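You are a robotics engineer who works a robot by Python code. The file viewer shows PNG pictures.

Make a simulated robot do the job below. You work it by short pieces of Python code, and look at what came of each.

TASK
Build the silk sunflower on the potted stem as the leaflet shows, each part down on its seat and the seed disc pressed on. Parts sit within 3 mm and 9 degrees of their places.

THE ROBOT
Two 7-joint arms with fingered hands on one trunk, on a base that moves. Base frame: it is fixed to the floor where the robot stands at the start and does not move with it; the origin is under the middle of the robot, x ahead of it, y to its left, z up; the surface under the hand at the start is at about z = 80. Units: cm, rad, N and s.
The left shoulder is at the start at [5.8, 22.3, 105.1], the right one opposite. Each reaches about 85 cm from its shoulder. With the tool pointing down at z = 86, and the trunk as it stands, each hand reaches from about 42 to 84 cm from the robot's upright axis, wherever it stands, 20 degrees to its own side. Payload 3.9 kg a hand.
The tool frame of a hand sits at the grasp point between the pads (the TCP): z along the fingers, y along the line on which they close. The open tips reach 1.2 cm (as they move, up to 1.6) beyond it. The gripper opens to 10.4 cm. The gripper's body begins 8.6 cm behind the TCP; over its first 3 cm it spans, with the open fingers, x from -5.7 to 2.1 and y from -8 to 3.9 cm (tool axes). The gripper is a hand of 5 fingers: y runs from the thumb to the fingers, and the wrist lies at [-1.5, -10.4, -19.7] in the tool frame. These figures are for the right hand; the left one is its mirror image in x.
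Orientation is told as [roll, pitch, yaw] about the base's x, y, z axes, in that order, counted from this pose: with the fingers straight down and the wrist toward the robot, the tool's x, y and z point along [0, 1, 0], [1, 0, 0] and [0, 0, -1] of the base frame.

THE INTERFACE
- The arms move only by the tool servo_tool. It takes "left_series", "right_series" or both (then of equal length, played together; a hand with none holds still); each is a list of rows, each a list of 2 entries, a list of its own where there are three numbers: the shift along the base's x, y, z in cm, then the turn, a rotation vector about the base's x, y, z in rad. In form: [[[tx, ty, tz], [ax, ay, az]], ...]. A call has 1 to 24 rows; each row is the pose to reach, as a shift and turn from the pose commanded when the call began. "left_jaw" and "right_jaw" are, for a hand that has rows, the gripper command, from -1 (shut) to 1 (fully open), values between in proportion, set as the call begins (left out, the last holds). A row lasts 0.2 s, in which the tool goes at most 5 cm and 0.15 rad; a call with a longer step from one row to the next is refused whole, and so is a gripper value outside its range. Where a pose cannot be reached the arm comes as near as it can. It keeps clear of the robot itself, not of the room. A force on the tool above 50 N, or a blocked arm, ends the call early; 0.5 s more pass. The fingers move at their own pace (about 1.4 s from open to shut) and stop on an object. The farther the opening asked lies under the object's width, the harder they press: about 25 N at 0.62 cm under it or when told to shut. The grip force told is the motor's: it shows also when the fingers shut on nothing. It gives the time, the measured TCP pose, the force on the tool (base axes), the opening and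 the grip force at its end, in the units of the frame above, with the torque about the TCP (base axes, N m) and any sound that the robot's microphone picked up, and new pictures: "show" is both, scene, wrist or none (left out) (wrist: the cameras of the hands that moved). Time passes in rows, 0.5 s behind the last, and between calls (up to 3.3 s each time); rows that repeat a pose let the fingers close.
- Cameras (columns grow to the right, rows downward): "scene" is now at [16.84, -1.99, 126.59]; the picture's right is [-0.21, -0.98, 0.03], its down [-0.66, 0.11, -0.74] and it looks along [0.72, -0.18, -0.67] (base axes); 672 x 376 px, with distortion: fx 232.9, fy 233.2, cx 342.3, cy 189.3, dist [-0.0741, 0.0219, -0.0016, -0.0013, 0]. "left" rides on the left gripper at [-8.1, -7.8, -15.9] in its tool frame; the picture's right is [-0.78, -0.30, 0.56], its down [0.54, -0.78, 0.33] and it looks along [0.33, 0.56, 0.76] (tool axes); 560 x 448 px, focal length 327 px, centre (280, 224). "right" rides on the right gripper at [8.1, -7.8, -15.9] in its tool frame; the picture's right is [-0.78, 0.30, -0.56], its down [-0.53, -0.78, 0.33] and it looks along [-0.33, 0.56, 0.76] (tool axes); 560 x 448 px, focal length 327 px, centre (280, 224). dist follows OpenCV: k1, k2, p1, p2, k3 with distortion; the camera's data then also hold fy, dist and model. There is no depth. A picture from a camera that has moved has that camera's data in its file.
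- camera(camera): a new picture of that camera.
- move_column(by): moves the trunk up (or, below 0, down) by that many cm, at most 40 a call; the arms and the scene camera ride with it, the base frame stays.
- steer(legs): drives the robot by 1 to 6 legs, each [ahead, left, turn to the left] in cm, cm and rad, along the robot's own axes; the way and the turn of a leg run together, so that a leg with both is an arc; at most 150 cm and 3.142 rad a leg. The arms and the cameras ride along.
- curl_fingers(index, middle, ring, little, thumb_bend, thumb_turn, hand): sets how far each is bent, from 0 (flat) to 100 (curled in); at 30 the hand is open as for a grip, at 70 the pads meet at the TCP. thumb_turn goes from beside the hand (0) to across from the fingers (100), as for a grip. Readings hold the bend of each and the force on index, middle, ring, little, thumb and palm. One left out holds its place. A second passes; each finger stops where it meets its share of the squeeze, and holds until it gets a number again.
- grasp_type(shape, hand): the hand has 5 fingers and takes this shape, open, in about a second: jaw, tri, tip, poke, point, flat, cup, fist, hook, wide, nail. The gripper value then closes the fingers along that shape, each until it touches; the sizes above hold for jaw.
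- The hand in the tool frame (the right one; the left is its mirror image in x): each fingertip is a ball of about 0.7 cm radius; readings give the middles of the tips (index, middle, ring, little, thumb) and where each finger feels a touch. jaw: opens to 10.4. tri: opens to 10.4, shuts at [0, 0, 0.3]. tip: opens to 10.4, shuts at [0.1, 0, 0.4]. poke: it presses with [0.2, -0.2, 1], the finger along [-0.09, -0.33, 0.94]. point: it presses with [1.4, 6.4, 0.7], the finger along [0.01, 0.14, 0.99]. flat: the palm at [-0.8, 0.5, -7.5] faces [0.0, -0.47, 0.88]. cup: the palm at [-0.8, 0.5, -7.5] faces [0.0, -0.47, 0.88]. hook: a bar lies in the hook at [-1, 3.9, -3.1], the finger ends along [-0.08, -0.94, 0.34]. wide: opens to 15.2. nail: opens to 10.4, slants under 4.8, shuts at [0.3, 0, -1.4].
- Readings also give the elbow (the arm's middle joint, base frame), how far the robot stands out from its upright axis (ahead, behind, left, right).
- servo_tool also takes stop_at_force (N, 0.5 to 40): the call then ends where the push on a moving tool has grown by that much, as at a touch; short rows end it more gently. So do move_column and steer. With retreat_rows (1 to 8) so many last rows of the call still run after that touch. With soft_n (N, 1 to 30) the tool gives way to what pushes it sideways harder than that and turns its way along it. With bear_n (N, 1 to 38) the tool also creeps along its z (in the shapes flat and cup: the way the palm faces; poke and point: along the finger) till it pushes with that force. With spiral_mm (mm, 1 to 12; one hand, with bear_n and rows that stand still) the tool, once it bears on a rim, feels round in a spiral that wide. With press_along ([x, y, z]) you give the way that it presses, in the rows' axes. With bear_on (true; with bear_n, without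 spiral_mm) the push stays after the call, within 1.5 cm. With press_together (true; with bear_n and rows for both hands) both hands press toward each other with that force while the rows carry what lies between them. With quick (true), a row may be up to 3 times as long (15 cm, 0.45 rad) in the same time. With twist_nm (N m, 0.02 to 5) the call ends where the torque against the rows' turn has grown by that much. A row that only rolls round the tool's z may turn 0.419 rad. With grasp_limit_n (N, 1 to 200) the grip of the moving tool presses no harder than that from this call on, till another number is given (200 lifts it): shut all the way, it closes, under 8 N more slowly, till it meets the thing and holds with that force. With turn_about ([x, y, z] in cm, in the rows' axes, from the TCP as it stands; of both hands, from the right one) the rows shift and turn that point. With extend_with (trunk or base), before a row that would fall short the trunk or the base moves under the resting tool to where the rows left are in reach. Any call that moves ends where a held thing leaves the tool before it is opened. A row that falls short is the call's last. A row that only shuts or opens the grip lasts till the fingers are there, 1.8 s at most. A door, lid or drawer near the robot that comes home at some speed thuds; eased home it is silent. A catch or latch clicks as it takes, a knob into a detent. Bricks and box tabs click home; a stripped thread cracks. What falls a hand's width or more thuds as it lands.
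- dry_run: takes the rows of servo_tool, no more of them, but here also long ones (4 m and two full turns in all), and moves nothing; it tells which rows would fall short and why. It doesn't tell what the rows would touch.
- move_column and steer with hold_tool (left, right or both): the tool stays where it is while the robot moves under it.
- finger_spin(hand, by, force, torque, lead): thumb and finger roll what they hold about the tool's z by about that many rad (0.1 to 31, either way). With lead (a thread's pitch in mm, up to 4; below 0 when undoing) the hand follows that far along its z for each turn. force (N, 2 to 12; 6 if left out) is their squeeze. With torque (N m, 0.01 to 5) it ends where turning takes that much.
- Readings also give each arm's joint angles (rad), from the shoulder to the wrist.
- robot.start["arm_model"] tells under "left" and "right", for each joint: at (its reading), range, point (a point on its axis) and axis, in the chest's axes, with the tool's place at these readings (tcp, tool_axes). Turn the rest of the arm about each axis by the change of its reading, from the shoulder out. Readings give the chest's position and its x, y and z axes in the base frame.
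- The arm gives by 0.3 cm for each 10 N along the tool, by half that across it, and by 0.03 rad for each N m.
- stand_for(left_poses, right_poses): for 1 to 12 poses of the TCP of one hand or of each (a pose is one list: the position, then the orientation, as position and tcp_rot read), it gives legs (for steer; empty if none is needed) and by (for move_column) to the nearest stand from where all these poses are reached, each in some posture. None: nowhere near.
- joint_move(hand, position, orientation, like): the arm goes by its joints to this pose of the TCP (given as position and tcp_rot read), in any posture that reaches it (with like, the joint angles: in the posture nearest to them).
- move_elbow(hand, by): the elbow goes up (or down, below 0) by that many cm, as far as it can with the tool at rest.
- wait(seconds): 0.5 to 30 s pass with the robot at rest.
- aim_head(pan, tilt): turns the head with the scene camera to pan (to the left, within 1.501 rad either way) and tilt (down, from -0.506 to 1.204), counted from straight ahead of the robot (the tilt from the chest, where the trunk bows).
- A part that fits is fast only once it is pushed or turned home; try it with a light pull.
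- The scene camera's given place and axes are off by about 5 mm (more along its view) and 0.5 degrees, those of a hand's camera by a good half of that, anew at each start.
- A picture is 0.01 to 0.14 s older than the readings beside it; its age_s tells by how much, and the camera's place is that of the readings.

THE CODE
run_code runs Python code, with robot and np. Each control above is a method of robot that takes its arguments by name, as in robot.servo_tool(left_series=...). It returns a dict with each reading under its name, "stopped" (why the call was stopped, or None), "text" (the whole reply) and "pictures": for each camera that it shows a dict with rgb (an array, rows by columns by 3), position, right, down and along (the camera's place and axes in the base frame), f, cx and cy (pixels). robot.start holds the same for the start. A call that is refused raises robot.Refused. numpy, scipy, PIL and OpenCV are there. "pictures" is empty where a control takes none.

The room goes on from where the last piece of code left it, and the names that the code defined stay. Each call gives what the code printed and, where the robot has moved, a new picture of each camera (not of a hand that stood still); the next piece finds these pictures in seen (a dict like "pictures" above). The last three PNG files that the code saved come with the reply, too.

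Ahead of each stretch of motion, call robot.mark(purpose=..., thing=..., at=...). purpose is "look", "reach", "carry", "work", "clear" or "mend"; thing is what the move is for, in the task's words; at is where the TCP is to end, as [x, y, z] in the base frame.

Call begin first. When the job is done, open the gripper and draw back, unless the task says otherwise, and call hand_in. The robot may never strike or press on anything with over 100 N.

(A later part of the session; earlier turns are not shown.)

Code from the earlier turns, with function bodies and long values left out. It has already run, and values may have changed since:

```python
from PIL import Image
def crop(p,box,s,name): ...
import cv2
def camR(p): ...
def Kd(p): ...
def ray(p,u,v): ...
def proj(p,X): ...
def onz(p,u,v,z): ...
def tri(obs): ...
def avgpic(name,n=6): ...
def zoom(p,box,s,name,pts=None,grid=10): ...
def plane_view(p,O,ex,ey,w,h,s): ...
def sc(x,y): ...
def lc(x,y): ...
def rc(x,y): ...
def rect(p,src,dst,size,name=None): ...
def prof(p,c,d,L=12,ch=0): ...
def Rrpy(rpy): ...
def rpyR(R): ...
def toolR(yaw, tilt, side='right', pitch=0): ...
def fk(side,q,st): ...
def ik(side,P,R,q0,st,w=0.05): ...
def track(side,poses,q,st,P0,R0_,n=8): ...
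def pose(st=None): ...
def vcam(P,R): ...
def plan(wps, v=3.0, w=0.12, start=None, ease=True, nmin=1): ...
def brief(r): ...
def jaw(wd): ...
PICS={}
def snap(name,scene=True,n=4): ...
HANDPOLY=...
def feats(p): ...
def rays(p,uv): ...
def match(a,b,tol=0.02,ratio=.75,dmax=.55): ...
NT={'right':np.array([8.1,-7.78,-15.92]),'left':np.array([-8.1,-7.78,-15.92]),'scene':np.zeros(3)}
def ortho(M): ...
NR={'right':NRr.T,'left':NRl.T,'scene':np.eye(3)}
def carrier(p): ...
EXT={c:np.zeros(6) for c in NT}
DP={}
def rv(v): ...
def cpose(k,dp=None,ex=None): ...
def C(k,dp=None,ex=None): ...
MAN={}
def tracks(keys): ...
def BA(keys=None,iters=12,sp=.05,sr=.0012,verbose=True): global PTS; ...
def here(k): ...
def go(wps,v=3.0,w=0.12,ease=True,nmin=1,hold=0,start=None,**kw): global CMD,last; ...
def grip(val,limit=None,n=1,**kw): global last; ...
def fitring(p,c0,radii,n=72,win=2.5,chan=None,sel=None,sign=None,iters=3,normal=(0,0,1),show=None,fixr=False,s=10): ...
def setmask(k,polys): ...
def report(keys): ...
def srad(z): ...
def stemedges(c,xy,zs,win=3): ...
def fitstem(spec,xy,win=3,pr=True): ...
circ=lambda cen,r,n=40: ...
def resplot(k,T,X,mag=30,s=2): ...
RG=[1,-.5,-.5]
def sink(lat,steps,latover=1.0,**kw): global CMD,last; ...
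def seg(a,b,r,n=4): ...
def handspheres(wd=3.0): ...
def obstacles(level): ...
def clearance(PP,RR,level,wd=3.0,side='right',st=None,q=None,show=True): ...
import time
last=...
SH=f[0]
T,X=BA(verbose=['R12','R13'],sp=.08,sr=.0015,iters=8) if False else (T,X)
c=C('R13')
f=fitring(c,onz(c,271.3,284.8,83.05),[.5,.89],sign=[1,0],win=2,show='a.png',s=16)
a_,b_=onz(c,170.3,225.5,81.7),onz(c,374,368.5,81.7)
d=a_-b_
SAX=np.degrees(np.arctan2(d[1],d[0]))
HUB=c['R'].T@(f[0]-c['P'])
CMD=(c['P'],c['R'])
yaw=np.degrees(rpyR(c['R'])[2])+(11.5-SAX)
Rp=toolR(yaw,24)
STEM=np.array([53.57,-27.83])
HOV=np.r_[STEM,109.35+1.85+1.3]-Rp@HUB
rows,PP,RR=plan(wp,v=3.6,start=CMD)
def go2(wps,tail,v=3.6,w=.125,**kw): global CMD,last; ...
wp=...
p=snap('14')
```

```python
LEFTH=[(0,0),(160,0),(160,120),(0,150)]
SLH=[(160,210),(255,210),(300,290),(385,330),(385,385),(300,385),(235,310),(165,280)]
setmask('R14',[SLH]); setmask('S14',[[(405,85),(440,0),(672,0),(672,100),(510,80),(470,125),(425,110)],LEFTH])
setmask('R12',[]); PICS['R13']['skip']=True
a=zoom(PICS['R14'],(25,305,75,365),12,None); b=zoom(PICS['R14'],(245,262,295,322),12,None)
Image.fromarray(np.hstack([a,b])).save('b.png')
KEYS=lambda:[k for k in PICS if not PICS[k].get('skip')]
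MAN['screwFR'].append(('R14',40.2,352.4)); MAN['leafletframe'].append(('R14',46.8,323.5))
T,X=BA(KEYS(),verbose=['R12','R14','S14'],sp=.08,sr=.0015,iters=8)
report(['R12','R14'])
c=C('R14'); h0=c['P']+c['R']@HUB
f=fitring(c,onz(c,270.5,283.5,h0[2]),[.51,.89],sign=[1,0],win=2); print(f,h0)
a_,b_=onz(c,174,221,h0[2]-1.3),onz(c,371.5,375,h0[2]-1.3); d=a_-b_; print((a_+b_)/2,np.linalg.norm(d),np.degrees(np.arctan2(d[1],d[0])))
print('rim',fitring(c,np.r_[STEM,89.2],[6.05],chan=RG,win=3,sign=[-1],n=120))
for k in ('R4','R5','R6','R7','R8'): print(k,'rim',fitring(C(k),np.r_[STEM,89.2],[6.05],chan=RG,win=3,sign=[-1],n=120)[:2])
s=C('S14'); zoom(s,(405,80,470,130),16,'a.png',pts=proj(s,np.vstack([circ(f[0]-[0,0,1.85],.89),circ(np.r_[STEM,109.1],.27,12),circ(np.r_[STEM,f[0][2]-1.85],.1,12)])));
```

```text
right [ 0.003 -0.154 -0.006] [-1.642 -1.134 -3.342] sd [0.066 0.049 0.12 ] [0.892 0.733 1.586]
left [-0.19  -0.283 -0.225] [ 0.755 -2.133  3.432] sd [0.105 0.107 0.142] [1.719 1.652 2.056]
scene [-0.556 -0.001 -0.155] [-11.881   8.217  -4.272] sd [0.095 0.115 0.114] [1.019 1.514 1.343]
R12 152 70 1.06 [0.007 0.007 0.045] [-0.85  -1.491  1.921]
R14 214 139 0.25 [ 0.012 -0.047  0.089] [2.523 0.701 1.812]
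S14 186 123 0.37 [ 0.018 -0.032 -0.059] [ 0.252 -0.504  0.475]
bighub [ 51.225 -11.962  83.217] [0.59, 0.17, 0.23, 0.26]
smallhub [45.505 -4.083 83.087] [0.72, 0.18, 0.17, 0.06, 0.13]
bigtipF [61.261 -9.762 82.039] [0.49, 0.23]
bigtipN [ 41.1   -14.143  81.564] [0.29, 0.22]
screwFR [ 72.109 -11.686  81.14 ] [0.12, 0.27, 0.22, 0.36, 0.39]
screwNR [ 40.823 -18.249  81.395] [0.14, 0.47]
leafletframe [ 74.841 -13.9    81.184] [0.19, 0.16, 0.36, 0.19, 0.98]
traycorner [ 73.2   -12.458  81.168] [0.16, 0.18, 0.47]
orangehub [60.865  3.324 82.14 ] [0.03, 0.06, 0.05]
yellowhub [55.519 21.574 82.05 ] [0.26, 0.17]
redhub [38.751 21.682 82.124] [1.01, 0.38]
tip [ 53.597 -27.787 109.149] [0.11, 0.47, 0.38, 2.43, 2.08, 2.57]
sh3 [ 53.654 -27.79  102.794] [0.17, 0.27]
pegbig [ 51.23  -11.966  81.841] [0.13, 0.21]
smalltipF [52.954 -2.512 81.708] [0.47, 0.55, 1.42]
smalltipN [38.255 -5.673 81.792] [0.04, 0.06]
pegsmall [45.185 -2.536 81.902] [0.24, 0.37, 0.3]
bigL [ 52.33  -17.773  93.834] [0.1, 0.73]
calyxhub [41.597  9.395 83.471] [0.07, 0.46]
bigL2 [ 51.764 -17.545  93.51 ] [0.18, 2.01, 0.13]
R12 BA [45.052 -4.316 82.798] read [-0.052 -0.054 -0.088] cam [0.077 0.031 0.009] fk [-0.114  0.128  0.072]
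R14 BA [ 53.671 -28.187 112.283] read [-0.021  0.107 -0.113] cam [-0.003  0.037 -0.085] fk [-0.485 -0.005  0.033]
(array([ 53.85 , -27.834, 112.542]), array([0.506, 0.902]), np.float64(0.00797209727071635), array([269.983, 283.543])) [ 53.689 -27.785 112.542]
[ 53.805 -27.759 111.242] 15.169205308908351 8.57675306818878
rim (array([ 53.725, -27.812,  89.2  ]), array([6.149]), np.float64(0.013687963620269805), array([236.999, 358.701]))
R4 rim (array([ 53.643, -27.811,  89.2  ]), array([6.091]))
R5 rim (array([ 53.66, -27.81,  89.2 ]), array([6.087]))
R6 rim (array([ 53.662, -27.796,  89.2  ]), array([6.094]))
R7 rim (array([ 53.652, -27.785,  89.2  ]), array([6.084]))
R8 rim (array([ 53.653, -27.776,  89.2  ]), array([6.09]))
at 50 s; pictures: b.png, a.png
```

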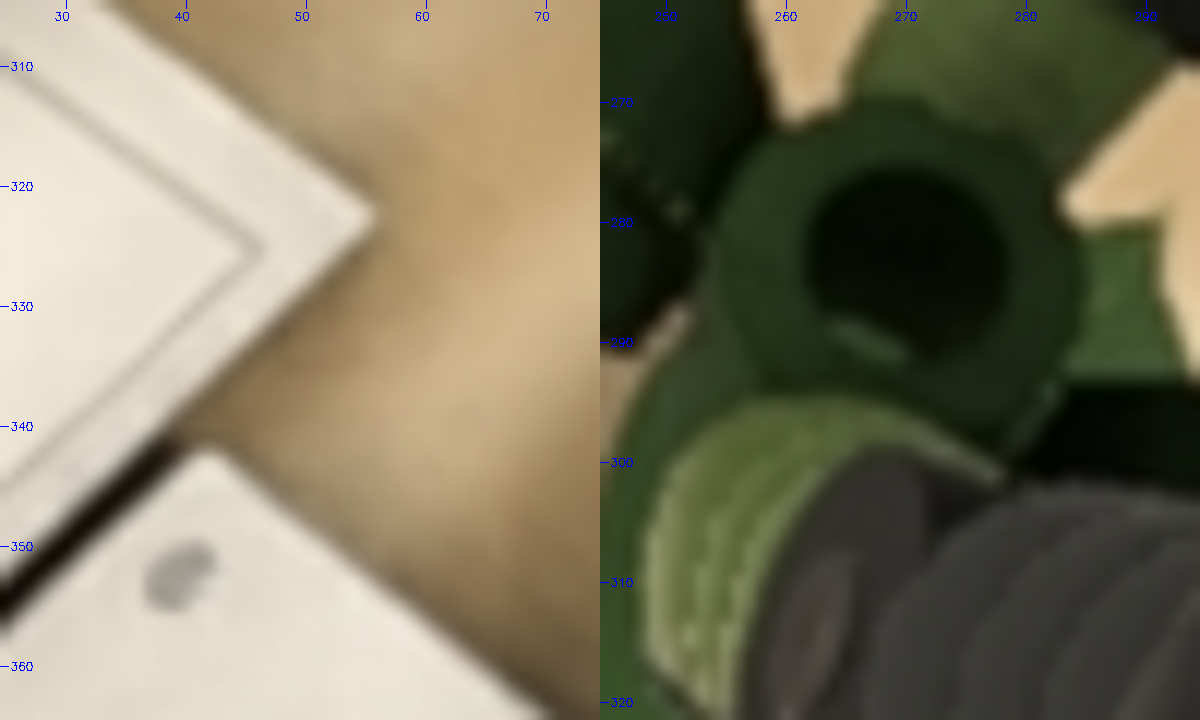

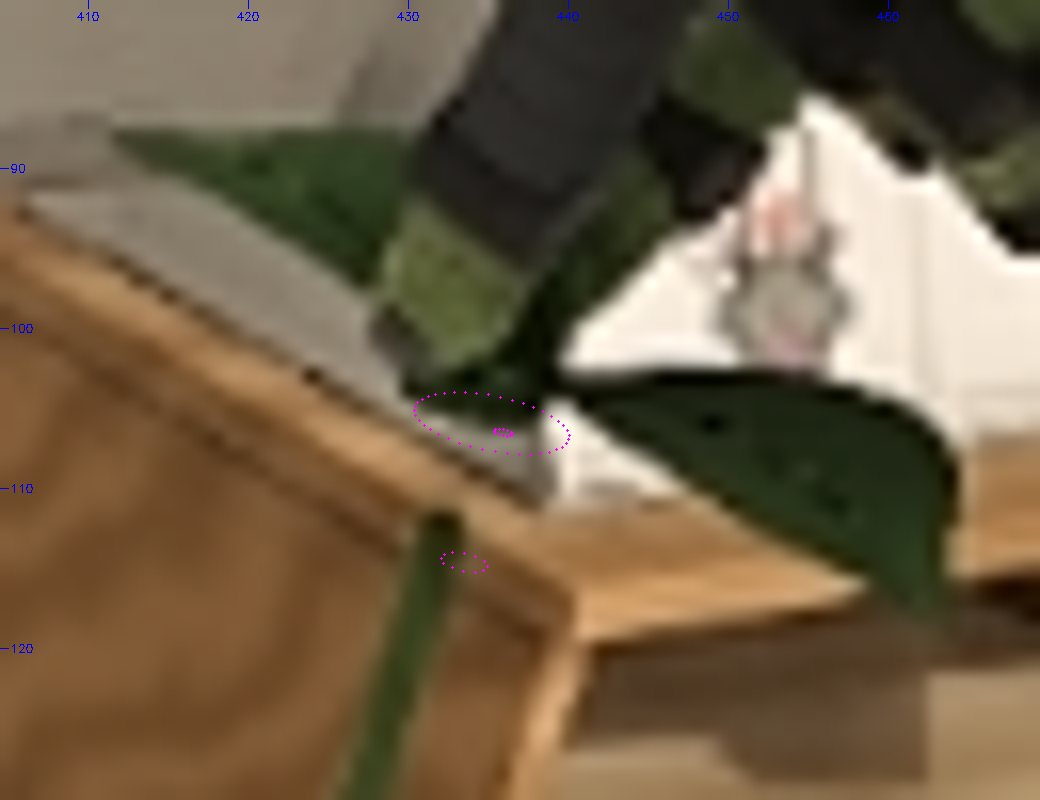

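```python
HUB=c['R'].T@(f[0]-c['P']); CMD=here('R14')
sink([-.18,.06],[.3]*4+[.35]*4+[.5]*2,latover=1.2,stop_at_force=2.5)
p=snap('15')
zoom(p,(225,245,315,375),9,'a.png'); zoom(PICS['S15'],(400,85,470,150),14,'b.png');
```

```text
t 52.2 stopped None P [53.29, -28.26, 108.53] rpy [0.419, -0.002, -1.107] F [0.6, -0.1, -0.9] T [-0.01, -0.03, 0.0] w 1.02 grip 11.9 [11.0, 0.1, 0.0, 0.0, 11.0, 0.0]
  tips [0.09, 1.03, 0.47] [0.03, -1.6, 0.32] q [2.47, 0.897, -1.822, 1.894, -1.803, 1.717, -1.033] chest [1.78, -0.11, 106.02]
  EXTRA ['right_touch: [[0.04, 0.62, 0.43], -, -, -, [0.27, -1.14, 0.31]]', "right joints allow a turn about the tool's z of: [4.363, -1.571]"]
  moved [-0.36 -0.18 -3.64] asked [-0.18, 0.06, -3.6]
at 52 s; pictures: scene, right, a.png, b.png
```

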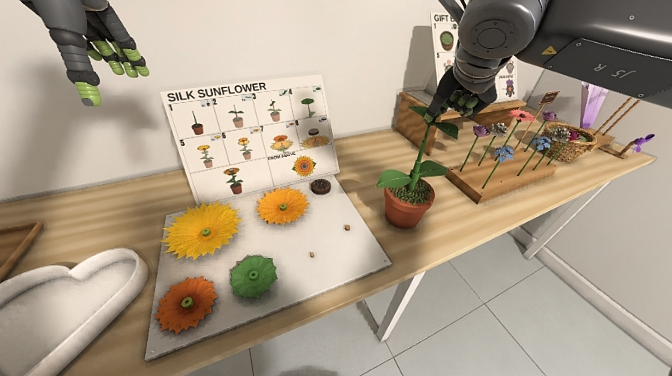

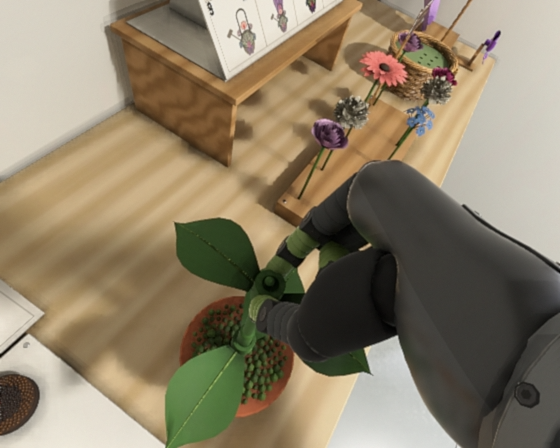

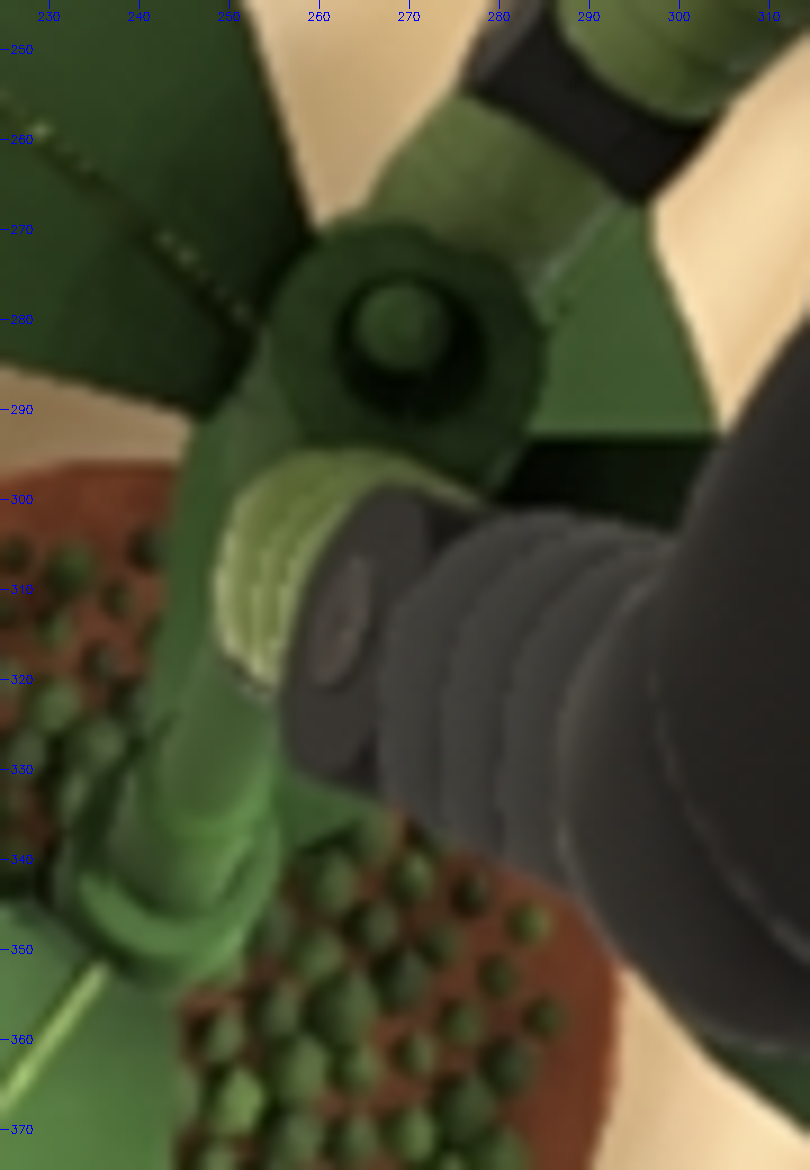

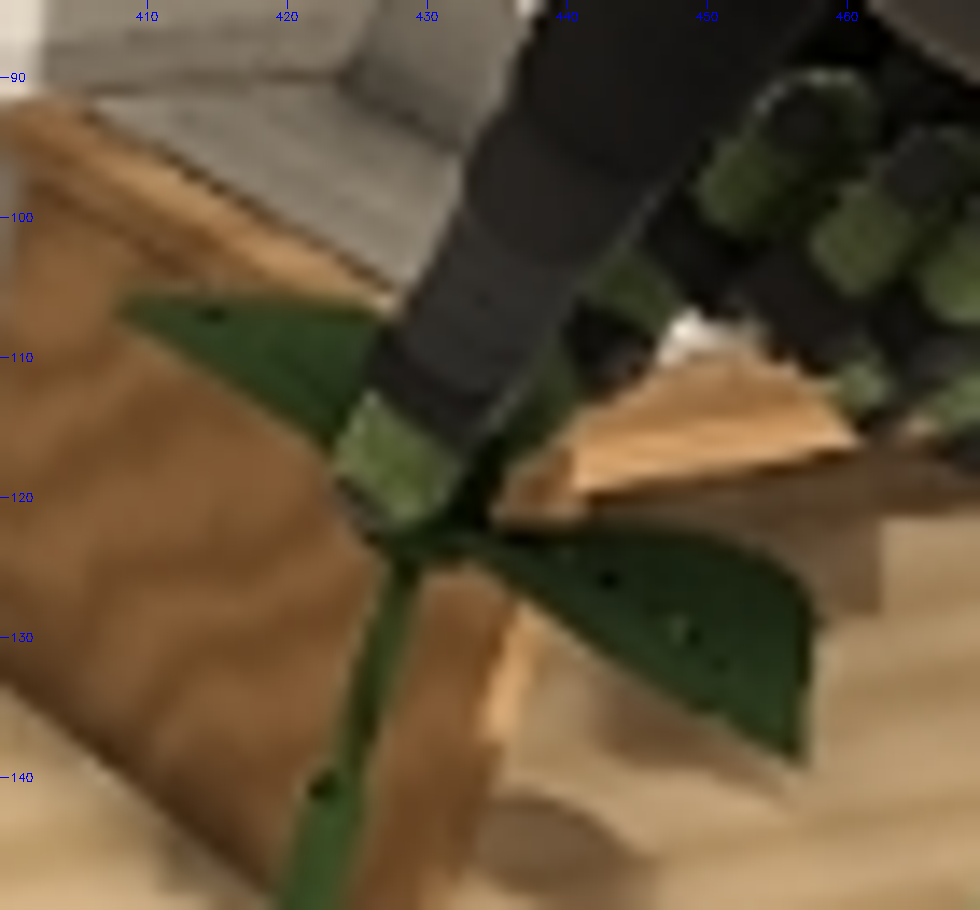

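```python
setmask('R15',[SLH]); setmask('S15',[[(405,100),(450,0),(672,0),(672,110),(510,100),(460,145),(420,130)],LEFTH])
MAN['tip']=MAN['tip'][:3]
T,X=BA(KEYS(),verbose=['R12','R14','R15'],sp=.08,sr=.0015,iters=14)
print('pred tip',proj(C('R15'),PTS['tip']))
good=[i for i,t in enumerate(T) if len(t)>=3 and max(np.linalg.norm(proj(C(k),X[i])-[u,v]) for k,u,v in t)<.8 and np.ptp([PICS[k]['position'] for k,_,_ in t],axis=0).max()>10]
XG=X[good]; print(len(XG))
def planefit(sel,n=500):
    Q=XG[sel]; best=None; rng=np.random.default_rng(0)
    for _ in range(n):
        a,b,c_=Q[rng.choice(len(Q),3,replace=False)]; nn=np.cross(b-a,c_-a); nn/=np.linalg.norm(nn)+1e-9; inl=np.abs((Q-a)@nn)<.25
        if best is None or inl.sum()>best.sum(): best=inl
    m=Q[best].mean(0); nn=np.linalg.svd(Q[best]-m)[2][2]; print(len(Q),best.sum(),m,nn,Q[best].min(0),Q[best].max(0)); return m,nn
LP=planefit((XG[:,0]>66)&(XG[:,2]>83.5)&(XG[:,1]>-16)&(XG[:,1]<30))
GP=planefit((XG[:,0]>66)&(XG[:,2]>93)&(XG[:,1]<-40))
try: SP=planefit((XG[:,0]>68)&(XG[:,2]>81)&(XG[:,2]<91)&(XG[:,1]<-35)&(XG[:,1]>-52))
except Exception as e: print(e)
c=C('R14'); print(onz(c,229,179,80),onz(c,137,120,80),onz(c,272,218,83))
```

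```text
right [-0.059 -0.158  0.048] [-1.265 -0.372 -4.14 ] sd [0.066 0.045 0.12 ] [0.844 0.706 1.52 ]
left [-0.185 -0.306 -0.179] [ 0.816 -2.184  3.071] sd [0.104 0.107 0.142] [1.722 1.648 2.009]
scene [-0.54   0.066 -0.122] [-11.794   7.782  -4.379] sd [0.09  0.114 0.111] [0.977 1.45  1.274]
R12 147 68 1.29 [ 0.022 -0.019  0.038] [-0.507 -1.146  2.52 ]
R14 323 219 0.23 [-0.03  -0.024  0.031] [ 0.897 -0.386  1.679]
R15 312 221 0.2 [0.019 0.038 0.042] [0.596 0.021 1.418]
bighub [ 51.213 -11.962  83.171] [0.49, 0.09, 0.25, 0.2]
smallhub [45.486 -4.088 83.03 ] [0.69, 0.15, 0.19, 0.09, 0.1]
bigtipF [61.216 -9.757 82.023] [0.56, 0.23]
bigtipN [ 41.092 -14.164  81.472] [0.51, 0.33]
screwFR [ 72.087 -11.684  81.068] [0.11, 0.24, 0.24, 0.5, 0.58]
screwNR [ 40.808 -18.254  81.329] [0.14, 0.38]
leafletframe [ 74.822 -13.894  81.108] [0.16, 0.21, 0.31, 0.31, 1.04]
traycorner [ 73.181 -12.456  81.091] [0.15, 0.22, 0.44]
orangehub [60.846  3.33  82.077] [0.05, 0.07, 0.06]
yellowhub [55.49  21.58  81.989] [0.24, 0.15]
redhub [38.721 21.677 82.07 ] [0.98, 0.32]
tip [ 53.602 -27.806 109.058] [0.15, 0.42, 0.63]
sh3 [ 53.662 -27.803 102.695] [0.15, 0.23]
pegbig [ 51.22  -11.954  81.754] [0.14, 0.23]
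smalltipF [52.908 -2.535 81.757] [0.45, 0.8, 1.27]
smalltipN [38.234 -5.669 81.727] [0.02, 0.04]
pegsmall [45.164 -2.537 81.848] [0.24, 0.31, 0.29]
bigL [ 52.32  -17.786  93.764] [0.1, 0.72]
calyxhub [41.573  9.394 83.387] [0.07, 0.51]
bigL2 [ 51.756 -17.557  93.432] [0.2, 1.95, 0.15]
pred tip [270.566 280.66 ]
337
145 135 [77.74   3.631 93.022] [ 0.844  0.19  -0.502] [ 69.302 -12.433  83.636] [ 86.313  24.381 105.133]
45 28 [ 88.603 -61.018 103.669] [-0.821 -0.17   0.545] [ 79.968 -85.972  94.918] [ 97.57  -48.237 120.119]
11 8 [ 87.347 -47.878  86.724] [ 0.176 -0.98   0.093] [ 81.242 -49.55   81.149] [ 96.74  -45.744  90.492]
[ 79.878 -50.066  80.   ] [102.674 -45.179  80.   ] [ 67.13  -48.572  83.   ]
at 52 s; pictures: none, as the robot has not moved
```

```python
from scipy.ndimage import gaussian_filter
def frame(n):
    n=np.array(n,float)/np.linalg.norm(n); e1=np.cross([0,0,1],n) if abs(n[2])<.99 else np.array([0,-1.,0]); e1/=np.linalg.norm(e1); return n,e1,np.cross(n,e1)
def gray(k):
    p=PICS[k]
    if 'g' not in p: p['g']=(p['rgb'].astype(np.float32)@np.float32([.3,.5,.2]))
    return p['g']
def vmask(k):
    p=PICS[k]; m=np.full(p['rgb'].shape[:2],255,np.uint8)
    if p['cam']=='right': cv2.fillPoly(m,[HANDPOLY],0)
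    if p['cam']=='left': cv2.fillPoly(m,[np.c_[559-HANDPOLY[:,0],HANDPOLY[:,1]].astype(np.int32)],0)
    if 'mask' in p: m&=p['mask']
    return m
def jac(c,Xp,e1,e2):
    u=proj(c,[Xp,Xp+.1*e1,Xp+.1*e2]); return u[0],(u[1:]-u[0]).T*10
def patch(k,c,Xp,e1,e2,h,n,cov):
    t=np.arange(-n,n+1)*h; a,b=np.meshgrid(t,t); uv=proj(c,Xp+a[...,None]*e1+b[...,None]*e2).astype(np.float32)
    im=cv2.remap(gray(k),uv[...,0],uv[...,1],cv2.INTER_CUBIC,borderMode=cv2.BORDER_REPLICATE)
    w,V=np.linalg.eigh(cov/h**2); w=np.clip(w,.15,30); Ci=V@np.diag(1/w)@V.T; r=int(np.ceil(2.5*np.sqrt(w.max()))); x,y=np.meshgrid(np.arange(-r,r+1),np.arange(-r,r+1))
    ker=np.exp(-.5*(Ci[0,0]*x*x+2*Ci[0,1]*x*y+Ci[1,1]*y*y)); return cv2.filter2D(im,-1,(ker/ker.sum()).astype(np.float32),borderType=cv2.BORDER_REPLICATE),uv
LM=[]
def addlm(ref,plane,poly,size,n=60,q=.05):
    c=C(ref); m=np.zeros(gray(ref).shape,np.uint8); cv2.fillPoly(m,[np.array(poly,np.int32)],255); m&=cv2.erode(vmask(ref),np.ones((15,15),np.uint8))
    nn,e1,e2=frame(plane[1])
    for u,v in cv2.goodFeaturesToTrack(gaussian_filter(gray(ref),1),n,q,9,mask=m,blockSize=9)[:,0]:
        r=ray(c,u,v); Xp=c['position']+r*((plane[0]-c['position'])@nn)/(r@nn)
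        LM.append(dict(ref=ref,uv=(float(u),float(v)),X=Xp,n=nn,e1=e1,e2=e2,size=size,obs={}))
def findlm(k,thr=.93):
    c=C(k); m=vmask(k); cnt=0
    for L in LM:
        L['obs'].pop(k,None)
        if k==L['ref'] or k in L.get('notin',()): continue
        cr=C(L['ref']); r=ray(cr,*L['uv']); Xp=cr['position']+r*((L['X']-cr['position'])@L['n'])/(r@L['n'])
        d=Xp-c['position']
        if d@c['along']<5 or abs(d@L['n'])/np.linalg.norm(d)<.3 or (d@L['n'])*(r@L['n'])<0: continue
        u,J=jac(c,Xp,L['e1'],L['e2'])
        if not(6<u[0]<m.shape[1]-6 and 6<u[1]<m.shape[0]-6) or np.linalg.norm(np.cross(d/np.linalg.norm(d),c['along']))>.86: continue
        _,Jr=jac(cr,Xp,L['e1'],L['e2']); Ca=np.linalg.inv(J.T@J)*.8**2; Cr=np.linalg.inv(Jr.T@Jr)*.8**2
        hs=max(L['size'],4*np.sqrt(np.linalg.eigvalsh(Ca).max())/.8); h=hs/12
        w,V=np.linalg.eigh(Ca-Cr); Dr=V@np.diag(np.maximum(w,0))@V.T; Da=V@np.diag(np.maximum(-w,0))@V.T
        A,uv=patch(k,c,Xp,L['e1'],L['e2'],h,22,Da+h*h*.3*np.eye(2)); B,uvr=patch(L['ref'],cr,Xp,L['e1'],L['e2'],h,18,Dr+h*h*.3*np.eye(2)); B=B[6:-6,6:-6]
        w_=uv[10:-10:4,10:-10:4].reshape(-1,2).round().astype(int)
        if (w_<0).any() or (w_[:,0]>=m.shape[1]).any() or (w_[:,1]>=m.shape[0]).any() or (m[w_[:,1],w_[:,0]]==0).any(): continue
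        S_=cv2.matchTemplate(A,B,cv2.TM_CCOEFF_NORMED); i,j=np.unravel_index(S_.argmax(),S_.shape)
        if S_[i,j]<thr or min(i,j)==0 or max(i,j)==S_.shape[0]-1: continue
        g=np.array([S_[i,j+1]-S_[i,j-1],S_[i+1,j]-S_[i-1,j]])/2; xy=(S_[i+1,j+1]+S_[i-1,j-1]-S_[i+1,j-1]-S_[i-1,j+1])/4
        Hh=np.array([[S_[i,j+1]+S_[i,j-1]-2*S_[i,j],xy],[xy,S_[i+1,j]+S_[i-1,j]-2*S_[i,j]]]); ev=np.linalg.eigvalsh(-Hh)
        if ev[0]<.12*ev[1] or ev[0]<=0: continue
        o=(np.array([j,i])-10-np.linalg.solve(Hh,g))*h
        L['obs'][k]=tuple(proj(c,Xp+o[0]*L['e1']+o[1]*L['e2'])); cnt+=1
    return cnt
addlm('R4',LP,[(82,5),(300,50),(316,52),(252,205),(76,118)],1.1,n=90,q=.02)
addlm('L0',LP,[(232,150),(345,10),(385,10),(440,150),(350,255)],1.1,n=40,q=.03)
addlm('R1',GP,[(440,5),(555,5),(522,85),(415,75)],1.5,n=30)
addlm('R14',(np.array([86,-48.3,85.]),np.array([.2,-.98,0])),[(140,75),(220,125),(220,160),(146,114)],1.6,n=12,q=.1)
n0=len(LM); addlm('R7',(np.array([53.6,-27.8,90.]),np.array([0,0,1.])),[(188,292),(245,300),(240,330),(255,350),(300,365),(290,388),(225,385),(190,350)],.9,n=30)
addlm('R6',(np.array([53.6,-27.8,90.]),np.array([0,0,1.])),[(193,300),(238,298),(238,345),(295,372),(260,392),(200,372)],.9,n=20)
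for L in LM[n0:]: L['notin']=[k for k in PICS if k[0]!='R']+['R0','R2','R3','R9','R10','R11','R12']
t0=time.time(); print(len(LM),{k:findlm(k) for k in KEYS()},time.time()-t0)
```

```text
179 {'S0': 98, 'L0': 49, 'R0': 17, 'R1': 18, 'S1': 87, 'R2': 0, 'S2': 94, 'R3': 0, 'S3': 109, 'R4': 54, 'S4': 90, 'R5': 102, 'S5': 84, 'R6': 58, 'S6': 86, 'R7': 24, 'S7': 97, 'R8': 31, 'S8': 97, 'R9': 2, 'S9': 116, 'R10': 0, 'R11': 1, 'R12': 0, 'R14': 16, 'S14': 91, 'R15': 15, 'S15': 84} 8.129783391952515
at 52 s; pictures: none, as the robot has not moved
```

```python
for c_ in EXT: EXT[c_]=np.r_[EXT[c_][:6],0,0,0,0]
def cpose(k,dp=None,ex=None):
    p=PICS[k]; c=p['cam']
    if 'car' not in p: p['car']=carrier(p)
    dp=DP.get(k,np.zeros(6)) if dp is None else dp; ex=EXT[c] if ex is None else ex
    P=p['car'][0]+dp[:3]; R=rv(dp[3:])@p['car'][1]
    return P+R@(NT[c]+ex[:3]), R@rv(ex[3:6])@NR[c], P, R
def C(k,dp=None,ex=None):
    c,Rc,P,R=cpose(k,dp,ex); p=PICS[k]; ex=EXT[p['cam']] if ex is None else ex
    q=dict(rgb=p['rgb'],f=p['f']*(1+ex[6]),fy=p.get('fy',p['f'])*(1+ex[6]),cx=p['cx']+100*ex[7],cy=p['cy']+100*ex[8],dist=np.array(p.get('dist',np.zeros(5)))+[ex[9],0,0,0,0])
    q.update(position=c,right=Rc[:,0],down=Rc[:,1],along=Rc[:,2],P=P,R=R); return q
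def BA(keys=None,iters=12,sp=.06,sr=.0012,verbose=True,intr=(1e-4,1e-4,1e-4),wsift=.8,names=True,s0=3):
    global PTS
    keys=keys or KEYS(); T=tracks(keys) if wsift else []; na=len(T)
    Ls=[L for L in LM if L['ref'] in keys and any(k in keys for k in L['obs'])]
    T+=[[(L['ref'],*L['uv'])]+[(k,*o) for k,o in L['obs'].items() if k in keys] for L in Ls]; nl=len(T)
    nms=[n for n in MAN if len([o for o in MAN[n] if o[0] in keys])>1]; T+=[[o for o in MAN[n] if o[0] in keys] for n in nms]
    cams={k:C(k) for k in keys}
    X=np.array([tri([(cams[k],u,v) for k,u,v in t])[0] if not na<=i<nl else Ls[i-na]['X'] for i,t in enumerate(T)]); X0=X.copy()
    sig=np.r_[[wsift or 1]*na,[.2]*(nl-na),[.3]*(len(T)-nl)]
    ob={k:([],[]) for k in keys}
    for i,t in enumerate(T):
        for k,u,v in t: ob[k][0].append(i); ob[k][1].append((u,v))
    cs=list(NT); NE=10; n=6*len(keys)+3*NE
    for it in range(iters):
        sc_=max(.45,s0*.6**it)
        U=np.zeros((n,n)); g=np.zeros(n); V=np.zeros((len(T),3,3))+1e-2*np.eye(3); gp=1e-2*(X0-X); Wm=np.zeros((len(T),n,3)); res={}
        for a,k in enumerate(keys):
            dp=DP.setdefault(k,np.zeros(6)); c=PICS[k]['cam']; ex=EXT[c]; ie=6*len(keys)+NE*cs.index(c)
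            idx=np.r_[6*a:6*a+6,ie:ie+NE]
            pw=1/np.r_[[sp]*3,[sr]*3]**2/(2 if c=='scene' else 1); U[idx[:6],idx[:6]]+=pw; g[idx[:6]]-=pw*dp
            I=np.array(ob[k][0],int)
            if not len(I): continue
            uv=np.array(ob[k][1]); cam=C(k); f0=proj(cam,X[I]); r=uv-f0; res[k]=(I,r)
            Jc=np.zeros((len(I),2,6+NE)); Jp=np.zeros((len(I),2,3))
            for j in range(6+NE):
                d=np.zeros(6+NE); d[j]=1e-5; Jc[:,:,j]=(proj(C(k,dp+d[:6],ex+d[6:]),X[I])-f0)/1e-5
            for j in range(3):
                d=np.zeros(3); d[j]=1e-5; Jp[:,:,j]=(proj(cam,X[I]+d)-f0)/1e-5
            e2=(r**2).sum(1); w=1/(1+e2/sc_**2)**np.where(I<nl,1.5,.6)/sig[I]**2*np.where((I<nl)&(c=='scene'),.2,1)
            U[np.ix_(idx,idx)]+=np.einsum('n,nai,naj->ij',w,Jc,Jc); g[idx]+=np.einsum('n,nai,na->i',w,Jc,r)
            V[I]+=np.einsum('n,nai,naj->nij',w,Jp,Jp); gp[I]+=np.einsum('n,nai,na->ni',w,Jp,r)
            Wm[np.ix_(I,idx)]+=np.einsum('n,nai,naj->nij',w,Jc,Jp)
        for j,c in enumerate(cs):
            ie=6*len(keys)+NE*j; pw=1/np.r_[([.45,.45,.9] if c=='scene' else [.25]*3),[.008 if c=='scene' else .004]*3,intr[0],intr[1],intr[1],intr[2]]**2
            U[np.arange(ie,ie+NE),np.arange(ie,ie+NE)]+=pw; g[ie:ie+NE]-=pw*(EXT[c]-(np.r_[[0]*7,-.005,-.005,0] if c!='scene' else 0))
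        Vi=np.linalg.inv(V); Y=Wm@Vi
        Sg=U-Y.transpose(1,0,2).reshape(n,-1)@Wm.transpose(1,0,2).reshape(n,-1).T; d=np.linalg.solve(Sg,g-np.einsum('nij,nj->i',Y,gp))
        X+=np.clip(np.einsum('nij,nj->ni',Vi,gp-np.einsum('nij,i->nj',Wm,d)),-3,3)
        for a,k in enumerate(keys): DP[k]=DP[k]+d[6*a:6*a+6]
        for j,c in enumerate(cs): EXT[c]=EXT[c]+d[6*len(keys)+NE*j:][:NE]
    sd=np.sqrt(np.diag(np.linalg.inv(Sg)))
    PTS={nm:X[nl+i] for i,nm in enumerate(nms)}
    for i,L in enumerate(Ls):
        if abs((X[na+i]-L['X'])@L['n'])<1.5: L['X']=X[na+i]
    if verbose:
        for j,c in enumerate(cs): s_=sd[6*len(keys)+NE*j:]; print(c,EXT[c][:3],(EXT[c][3:]*1000).round(1),'sd',s_[:3].round(2),(s_[3:NE]*1000).round(1))
        for k in (keys if verbose is True else verbose):
            if k in res:
                e=np.linalg.norm(res[k][1],axis=1); m=(res[k][0]>=na)&(res[k][0]<nl); a=keys.index(k)
                print(k,'lm',m.sum(),np.median(e[m]).round(2) if m.any() else '-','sift',(e[res[k][0]<na]<.7).sum(),DP[k][:3].round(2),(DP[k][3:]*1000).round(1),'sd',sd[6*a:6*a+3].round(2))
        for i,nm in enumerate(nms):
            if names is True or nm in names: print(nm,PTS[nm],[round(float(np.linalg.norm(proj(C(k),PTS[nm])-[u,v])),1) for k,u,v in T[nl+i]])
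    return T,X
MAN['tip']=[('R7',402.3,19.2),('R6',319,191.4),('R5',280.3,281.9),('R15',269.5,280.9),('S4',434.3,108.2),('S6',432.5,111.9),('S14',431.8,112.8)]
T,X=BA(intr=(.02,.05,.03),names=['tip','bigL2','screwFR','leafletframe','redhub','smallhub','calyxhub','orangehub'])
```

```text
right [ 0.049 -0.144 -0.062] [-1.5  0.1 -2.6  1.2 -4.2 -6.4 -0.9] sd [0.06 0.04 0.11] [1.  0.8 1.5 1.5 3.  3.6 0.9]
left [-0.143  0.064 -0.079] [  1.3   1.8   0.8 -12.2 -12.   -4.9  -2.3] sd [0.13 0.12 0.18] [ 2.3  2.7  2.3  4.4 13.   8.2  3.2]
scene [-0.452  0.569 -0.095] [  0.8   5.2  -0.6   0.5  -2.8 -13.   -1. ] sd [0.11 0.13 0.23] [2.3 1.9 1.2 3.7 4.2 5.7 1.4]
S0 lm 98 0.08 sift 116 [0.01 0.   0.  ] [-0.1  0.   0. ] sd [0.05 0.05 0.06]
L0 lm 87 0.05 sift 213 [ 0.   -0.01  0.  ] [ 0.2  0.2 -0. ] sd [0.06 0.06 0.06]
R0 lm 17 0.03 sift 156 [ 0.02 -0.01 -0.03] [ 0.6  0.3 -0.7] sd [0.03 0.05 0.04]
R1 lm 46 0.05 sift 290 [-0.05  0.03 -0.03] [-0.2  0.4  0.2] sd [0.02 0.03 0.03]
S1 lm 87 0.08 sift 80 [ 0.   -0.01  0.01] [-0.3  0.   0.2] sd [0.06 0.07 0.07]
R2 lm 0 - sift 112 [-0.04 -0.05  0.02] [-0.1  0.1  0.8] sd [0.03 0.03 0.03]
S2 lm 94 0.07 sift 107 [ 0.01 -0.01 -0.01] [ 0.2 -0.1 -0. ] sd [0.05 0.06 0.06]
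R3 lm 0 - sift 85 [ 0.04  0.03 -0.02] [-0.1  0.2  0.2] sd [0.03 0.04 0.03]
S3 lm 109 0.08 sift 124 [-0.   -0.01 -0.  ] [ 0.1 -0.1  0.1] sd [0.05 0.06 0.06]
R4 lm 115 0.05 sift 378 [ 0.1   0.07 -0.03] [ 0.4 -0.6 -1.3] sd [0.03 0.03 0.03]
S4 lm 90 0.08 sift 112 [ 0.    0.01 -0.01] [-0.1  0.1 -0.1] sd [0.05 0.06 0.06]
R5 lm 102 0.04 sift 407 [ 0.04  0.03 -0.05] [-0.6  0.8 -0.6] sd [0.03 0.03 0.03]
S5 lm 84 0.08 sift 94 [-0.  0. -0.] [0.  0.1 0.1] sd [0.06 0.07 0.07]
R6 lm 76 0.04 sift 346 [-0.04 -0.05  0.08] [ 0.1  1.2 -0.7] sd [0.02 0.03 0.02]
S6 lm 86 0.07 sift 91 [-0.01 -0.   -0.01] [ 0.1 -0.1 -0. ] sd [0.05 0.07 0.06]
R7 lm 43 0.04 sift 259 [-0.02 -0.05 -0.06] [ 0.1 -1.1 -0.3] sd [0.03 0.03 0.03]
S7 lm 97 0.07 sift 119 [ 0.02  0.01 -0.  ] [ 0.   0.  -0.1] sd [0.05 0.06 0.06]
R8 lm 31 0.05 sift 254 [-0.03 -0.02 -0.01] [-0.4 -1.4  1.3] sd [0.03 0.03 0.03]
S8 lm 97 0.08 sift 110 [ 0.    0.03 -0.02] [-0.1 -0.1 -0.2] sd [0.05 0.06 0.06]
R9 lm 2 0.07 sift 109 [-0.01 -0.02  0.02] [-0.1  0.5 -0.2] sd [0.03 0.03 0.03]
S9 lm 116 0.08 sift 137 [ 0.   -0.    0.01] [ 0.   0.1 -0. ] sd [0.05 0.05 0.06]
R10 lm 0 - sift 61 [-0.01  0.    0.02] [ 0.1 -0.4 -0.5] sd [0.03 0.03 0.04]
R11 lm 1 0.03 sift 99 [-0.03  0.01 -0.02] [ 0.3  0.1 -0.3] sd [0.03 0.03 0.03]
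R12 lm 0 - sift 66 [0.03 0.02 0.04] [-0.5  0.1  0.5] sd [0.04 0.04 0.03]
R14 lm 25 0.04 sift 225 [-0.01 -0.01  0.05] [ 0.1 -0.1  0.5] sd [0.04 0.04 0.04]
S14 lm 91 0.07 sift 108 [-0.02 -0.03  0.02] [-0.   0.1  0.1] sd [0.05 0.06 0.06]
R15 lm 15 0.06 sift 230 [0.02 0.01 0.02] [ 0.3 -1.   1. ] sd [0.03 0.04 0.03]
S15 lm 84 0.07 sift 107 [-0.01  0.01  0.  ] [-0.1 -0.  -0.1] sd [0.05 0.06 0.06]
smallhub [45.496 -4.075 83.144] [0.1, 0.1, 0.2, 0.1, 0.2]
screwFR [ 72.138 -11.716  81.083] [0.2, 0.3, 0.3, 0.3, 0.4]
leafletframe [ 74.879 -13.941  81.119] [0.3, 0.1, 0.3, 0.2, 0.9]
orangehub [60.861  3.323 82.146] [0.2, 0.2, 0.2]
redhub [38.676 21.678 82.096] [0.0, 0.0]
tip [ 53.633 -27.764 109.169] [0.2, 0.5, 0.4, 0.1, 0.0, 0.1, 0.5]
calyxhub [41.612  9.48  83.354] [0.0, 0.1]
bigL2 [ 51.758 -17.543  93.541] [0.0, 0.9, 0.1]
at 52 s; pictures: none, as the robot has not moved
```

```python
T,X=BA(intr=(.002,.002,.001),names=['tip','sh3'],verbose=['R14','R15'],iters=6,s0=1)
report([k for k in KEYS() if k[0]=='R'])
STEM=PTS['tip'][:2].copy()
for k in ('R4','R6','R8','R14','R15'): print(k,'rim',fitring(C(k),np.r_[STEM,89.2],[6.05],chan=RG,win=3,sign=[-1],n=120)[:2])
c=C('R13'); c=C('R12'); f12=fitring(c,SH,[.5,.89],sign=[1,0]); print('R12 hub',f12[:2])
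c=C('R15'); h0=c['P']+c['R']@HUB
for dz in (0,.15):
    f=fitring(c,onz(c,270.3,283,h0[2]+dz),[.51,.89],sign=[1,0],win=2); print(f,c['R'].T@(f[0]-c['P']))
c=C('R14'); h0=c['P']+c['R']@HUB; print('R14',onz(c,269.983,283.543,h0[2]))
a_=tri([(C('R15'),174.3,221.5),(C('S15'),407.5,106.3)]); b_=tri([(C('R15'),371.5,375),(C('S15'),456.5,139.5)]); print(a_,b_)
d=a_[0]-b_[0]; print((a_[0]+b_[0])/2,np.degrees(np.arctan2(d[1],d[0])),np.degrees(np.arcsin(d[2]/np.linalg.norm(d))))
```

```text
right [ 0.032 -0.148 -0.004] [-1.3 -0.1 -2.3  0.6 -5.  -4.6 -0.3] sd [0.06 0.04 0.1 ] [0.9 0.7 1.4 1.1 1.6 1.7 0.6]
left [-0.27  -0.142 -0.366] [ 2.8 -0.3  2.  -1.6 -5.  -5.  -0.1] sd [0.11 0.11 0.13] [1.8 1.6 1.9 1.8 2.  1.9 0.9]
scene [-0.464  0.714 -0.094] [-2.4  6.4 -0.5  0.1 -0.8 -1.6 -0.6] sd [0.09 0.12 0.14] [1.4 1.5 1.2 1.7 1.8 1.9 0.8]
R14 lm 25 0.04 sift 229 [-0.01 -0.02  0.05] [ 0.1 -0.1  0.6] sd [0.04 0.04 0.04]
R15 lm 15 0.06 sift 213 [0.02 0.01 0.02] [ 0.2 -1.2  1. ] sd [0.03 0.04 0.03]
tip [ 53.631 -27.764 109.106] [0.2, 0.5, 0.4, 0.2, 0.1, 0.1, 0.5]
sh3 [ 53.686 -27.772 102.709] [0.2, 0.3]
R0 BA [ 53.963 -32.015 111.437] read [-0.023  0.075  0.023] cam [-0.034 -0.069  0.03 ] fk [-0.269 -0.048  0.187]
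R1 BA [ 48.992 -17.362 103.626] read [ 0.008 -0.038  0.024] cam [ 0.076 -0.062  0.023] fk [-0.311  0.002  0.249]
R2 BA [ 51.217 -11.874  88.492] read [ 0.003  0.124 -0.032] cam [ 0.066 -0.012 -0.023] fk [-0.307 -0.112  0.201]
R3 BA [ 51.097 -12.33   82.29 ] read [-0.037 -0.08   0.02 ] cam [-0.042  0.019  0.018] fk [-0.26  -0.069  0.264]
R4 BA [ 54.04  -28.367 112.388] read [-0.05  -0.003  0.062] cam [-0.137 -0.149  0.032] fk [-0.377  0.014  0.264]
R5 BA [ 53.932 -27.473 107.84 ] read [-0.042  0.083 -0.04 ] cam [-0.058 -0.162  0.144] fk [-0.339  0.039  0.294]
R6 BA [ 53.8   -27.817  99.961] read [-0.02   0.157 -0.111] cam [ 0.087 -0.064 -0.045] fk [-0.268  0.092  0.125]
R7 BA [ 53.873 -27.826  94.122] read [0.047 0.066 0.098] cam [0.02  0.05  0.031] fk [-0.236  0.078  0.233]
R8 BA [ 53.843 -27.85   94.158] read [0.047 0.07  0.062] cam [ 0.036 -0.027 -0.038] fk [-0.275  0.225  0.201]
R9 BA [45.4   -4.121 85.348] read [-0.05   0.061  0.032] cam [ 0.055 -0.027 -0.07 ] fk [-0.274  0.019  0.175]
R10 BA [45.37  -4.196 82.759] read [-0.08   0.036  0.011] cam [ 0.09  -0.028 -0.051] fk [-0.282  0.04   0.18 ]
R11 BA [45.413 -4.257 84.37 ] read [-0.073  0.057 -0.01 ] cam [ 0.133 -0.075  0.043] fk [-0.184  0.009  0.225]
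R12 BA [45.062 -4.301 82.793] read [-0.062 -0.069 -0.083] cam [0.03  0.018 0.005] fk [-0.125  0.112  0.076]
R14 BA [ 53.651 -28.155 112.244] read [-0.001  0.075 -0.074] cam [ 0.023 -0.04  -0.027] fk [-0.465 -0.037  0.071]
R15 BA [ 53.388 -28.172 108.525] read [-0.098 -0.088  0.005] cam [ 0.095  0.075 -0.045] fk [-0.427 -0.001  0.229]
R4 rim (array([ 53.623, -27.813,  89.2  ]), array([6.091]))
R6 rim (array([ 53.633, -27.798,  89.2  ]), array([6.089]))
R8 rim (array([ 53.744, -27.757,  89.2  ]), array([6.155]))
R14 rim (array([ 53.696, -27.792,  89.2  ]), array([6.137]))
R15 rim (array([ 53.701, -27.831,  89.2  ]), array([6.129]))
R12 hub (array([45.306, -4.224, 83.   ]), array([0.511, 0.891]))
(array([ 53.58 , -27.823, 108.783]), array([0.514, 0.9  ]), np.float64(0.01194021900531439), array([270.047, 283.087])) [ 0.405 -0.226 -0.103]
(array([ 53.555, -27.761, 108.933]), array([0.509, 0.893]), np.float64(0.011806143607485664), array([270.047, 283.086])) [ 0.471 -0.291 -0.238]
R14 [ 53.826 -27.784 112.503]
(array([ 61.138, -26.555, 107.292]), [array([-2. ,  0.3]), array([0.58, 0.09])]) (array([ 46.051, -28.796, 107.549]), [array([-0.28,  0.1 ]), array([ 0.1 , -0.02])])
[ 53.595 -27.675 107.42 ] 8.446620080933005 -0.9679394192029804
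at 52 s; pictures: none, as the robot has not moved
```

```python
def sink(lat,steps,latover=1.0,rot=(0,0,0),**kw):
    global last,CMD
    z=np.cumsum(steps); rows=[[[float(lat[0]*min(1,a/latover)),float(lat[1]*min(1,a/latover)),float(-a)],(np.array(rot,float)*min(1,a/latover)).tolist()] for a in z]
    assert len(rows)<=24
    P0=pose()[0]
    last=robot.servo_tool(right_series=rows,**kw); brief(last)
    print('  moved',pose()[0]-P0,'asked',rows[-1][0])
    CMD=(CMD[0]+(rows[-1][0] if not last['stopped'] else pose()[0]-P0),rv(rot)@CMD[1]); return last
CMD=here('R15')
sink([.09,.02],[.5]*7+[.25]*4+[.5]*7+[.25]*6,latover=3.5,rot=(0,0,.04),stop_at_force=3)
p=snap('16')
zoom(p,(150,150,400,400),4,'a.png'); zoom(PICS['S16'],(370,110,480,220),10,'b.png');
```

```text
t 57.6 stopped stopped in row 24 (right hand): the force on the tool changed by as much as was asked; the commanded pose now lies on the row's line, as far along as the tool got P [53.52, -28.16, 99.54] rpy [0.42, 0.005, -1.072] F [-0.6, 1.0, 1.7] T [0.03, -0.02, -0.05] w 1.05 grip 12.2 [11.2, 0.1, 0.0, 0.0, 11.4, 0.1]
  tips [0.09, 1.03, 0.47] [0.03, -1.6, 0.32] q [2.372, 0.967, -1.934, 2.044, -1.936, 1.58, -0.916] chest [2.02, -0.03, 105.75]
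  EXTRA ['right_touch: [[0.03, 0.64, 0.43], -, -, -, [0.18, -1.0, 0.31]]', "right joints allow a turn about the tool's z of: [4.538, -1.571]", "stopped in row 24 (right hand): the force on the tool changed by as much as was asked; the commanded pose now lies on the row's line, as far along as the tool got"]
  moved [ 0.23  0.1  -8.99] asked [0.09, 0.02, -9.5]
at 58 s; pictures: scene, right, a.png, b.png
```

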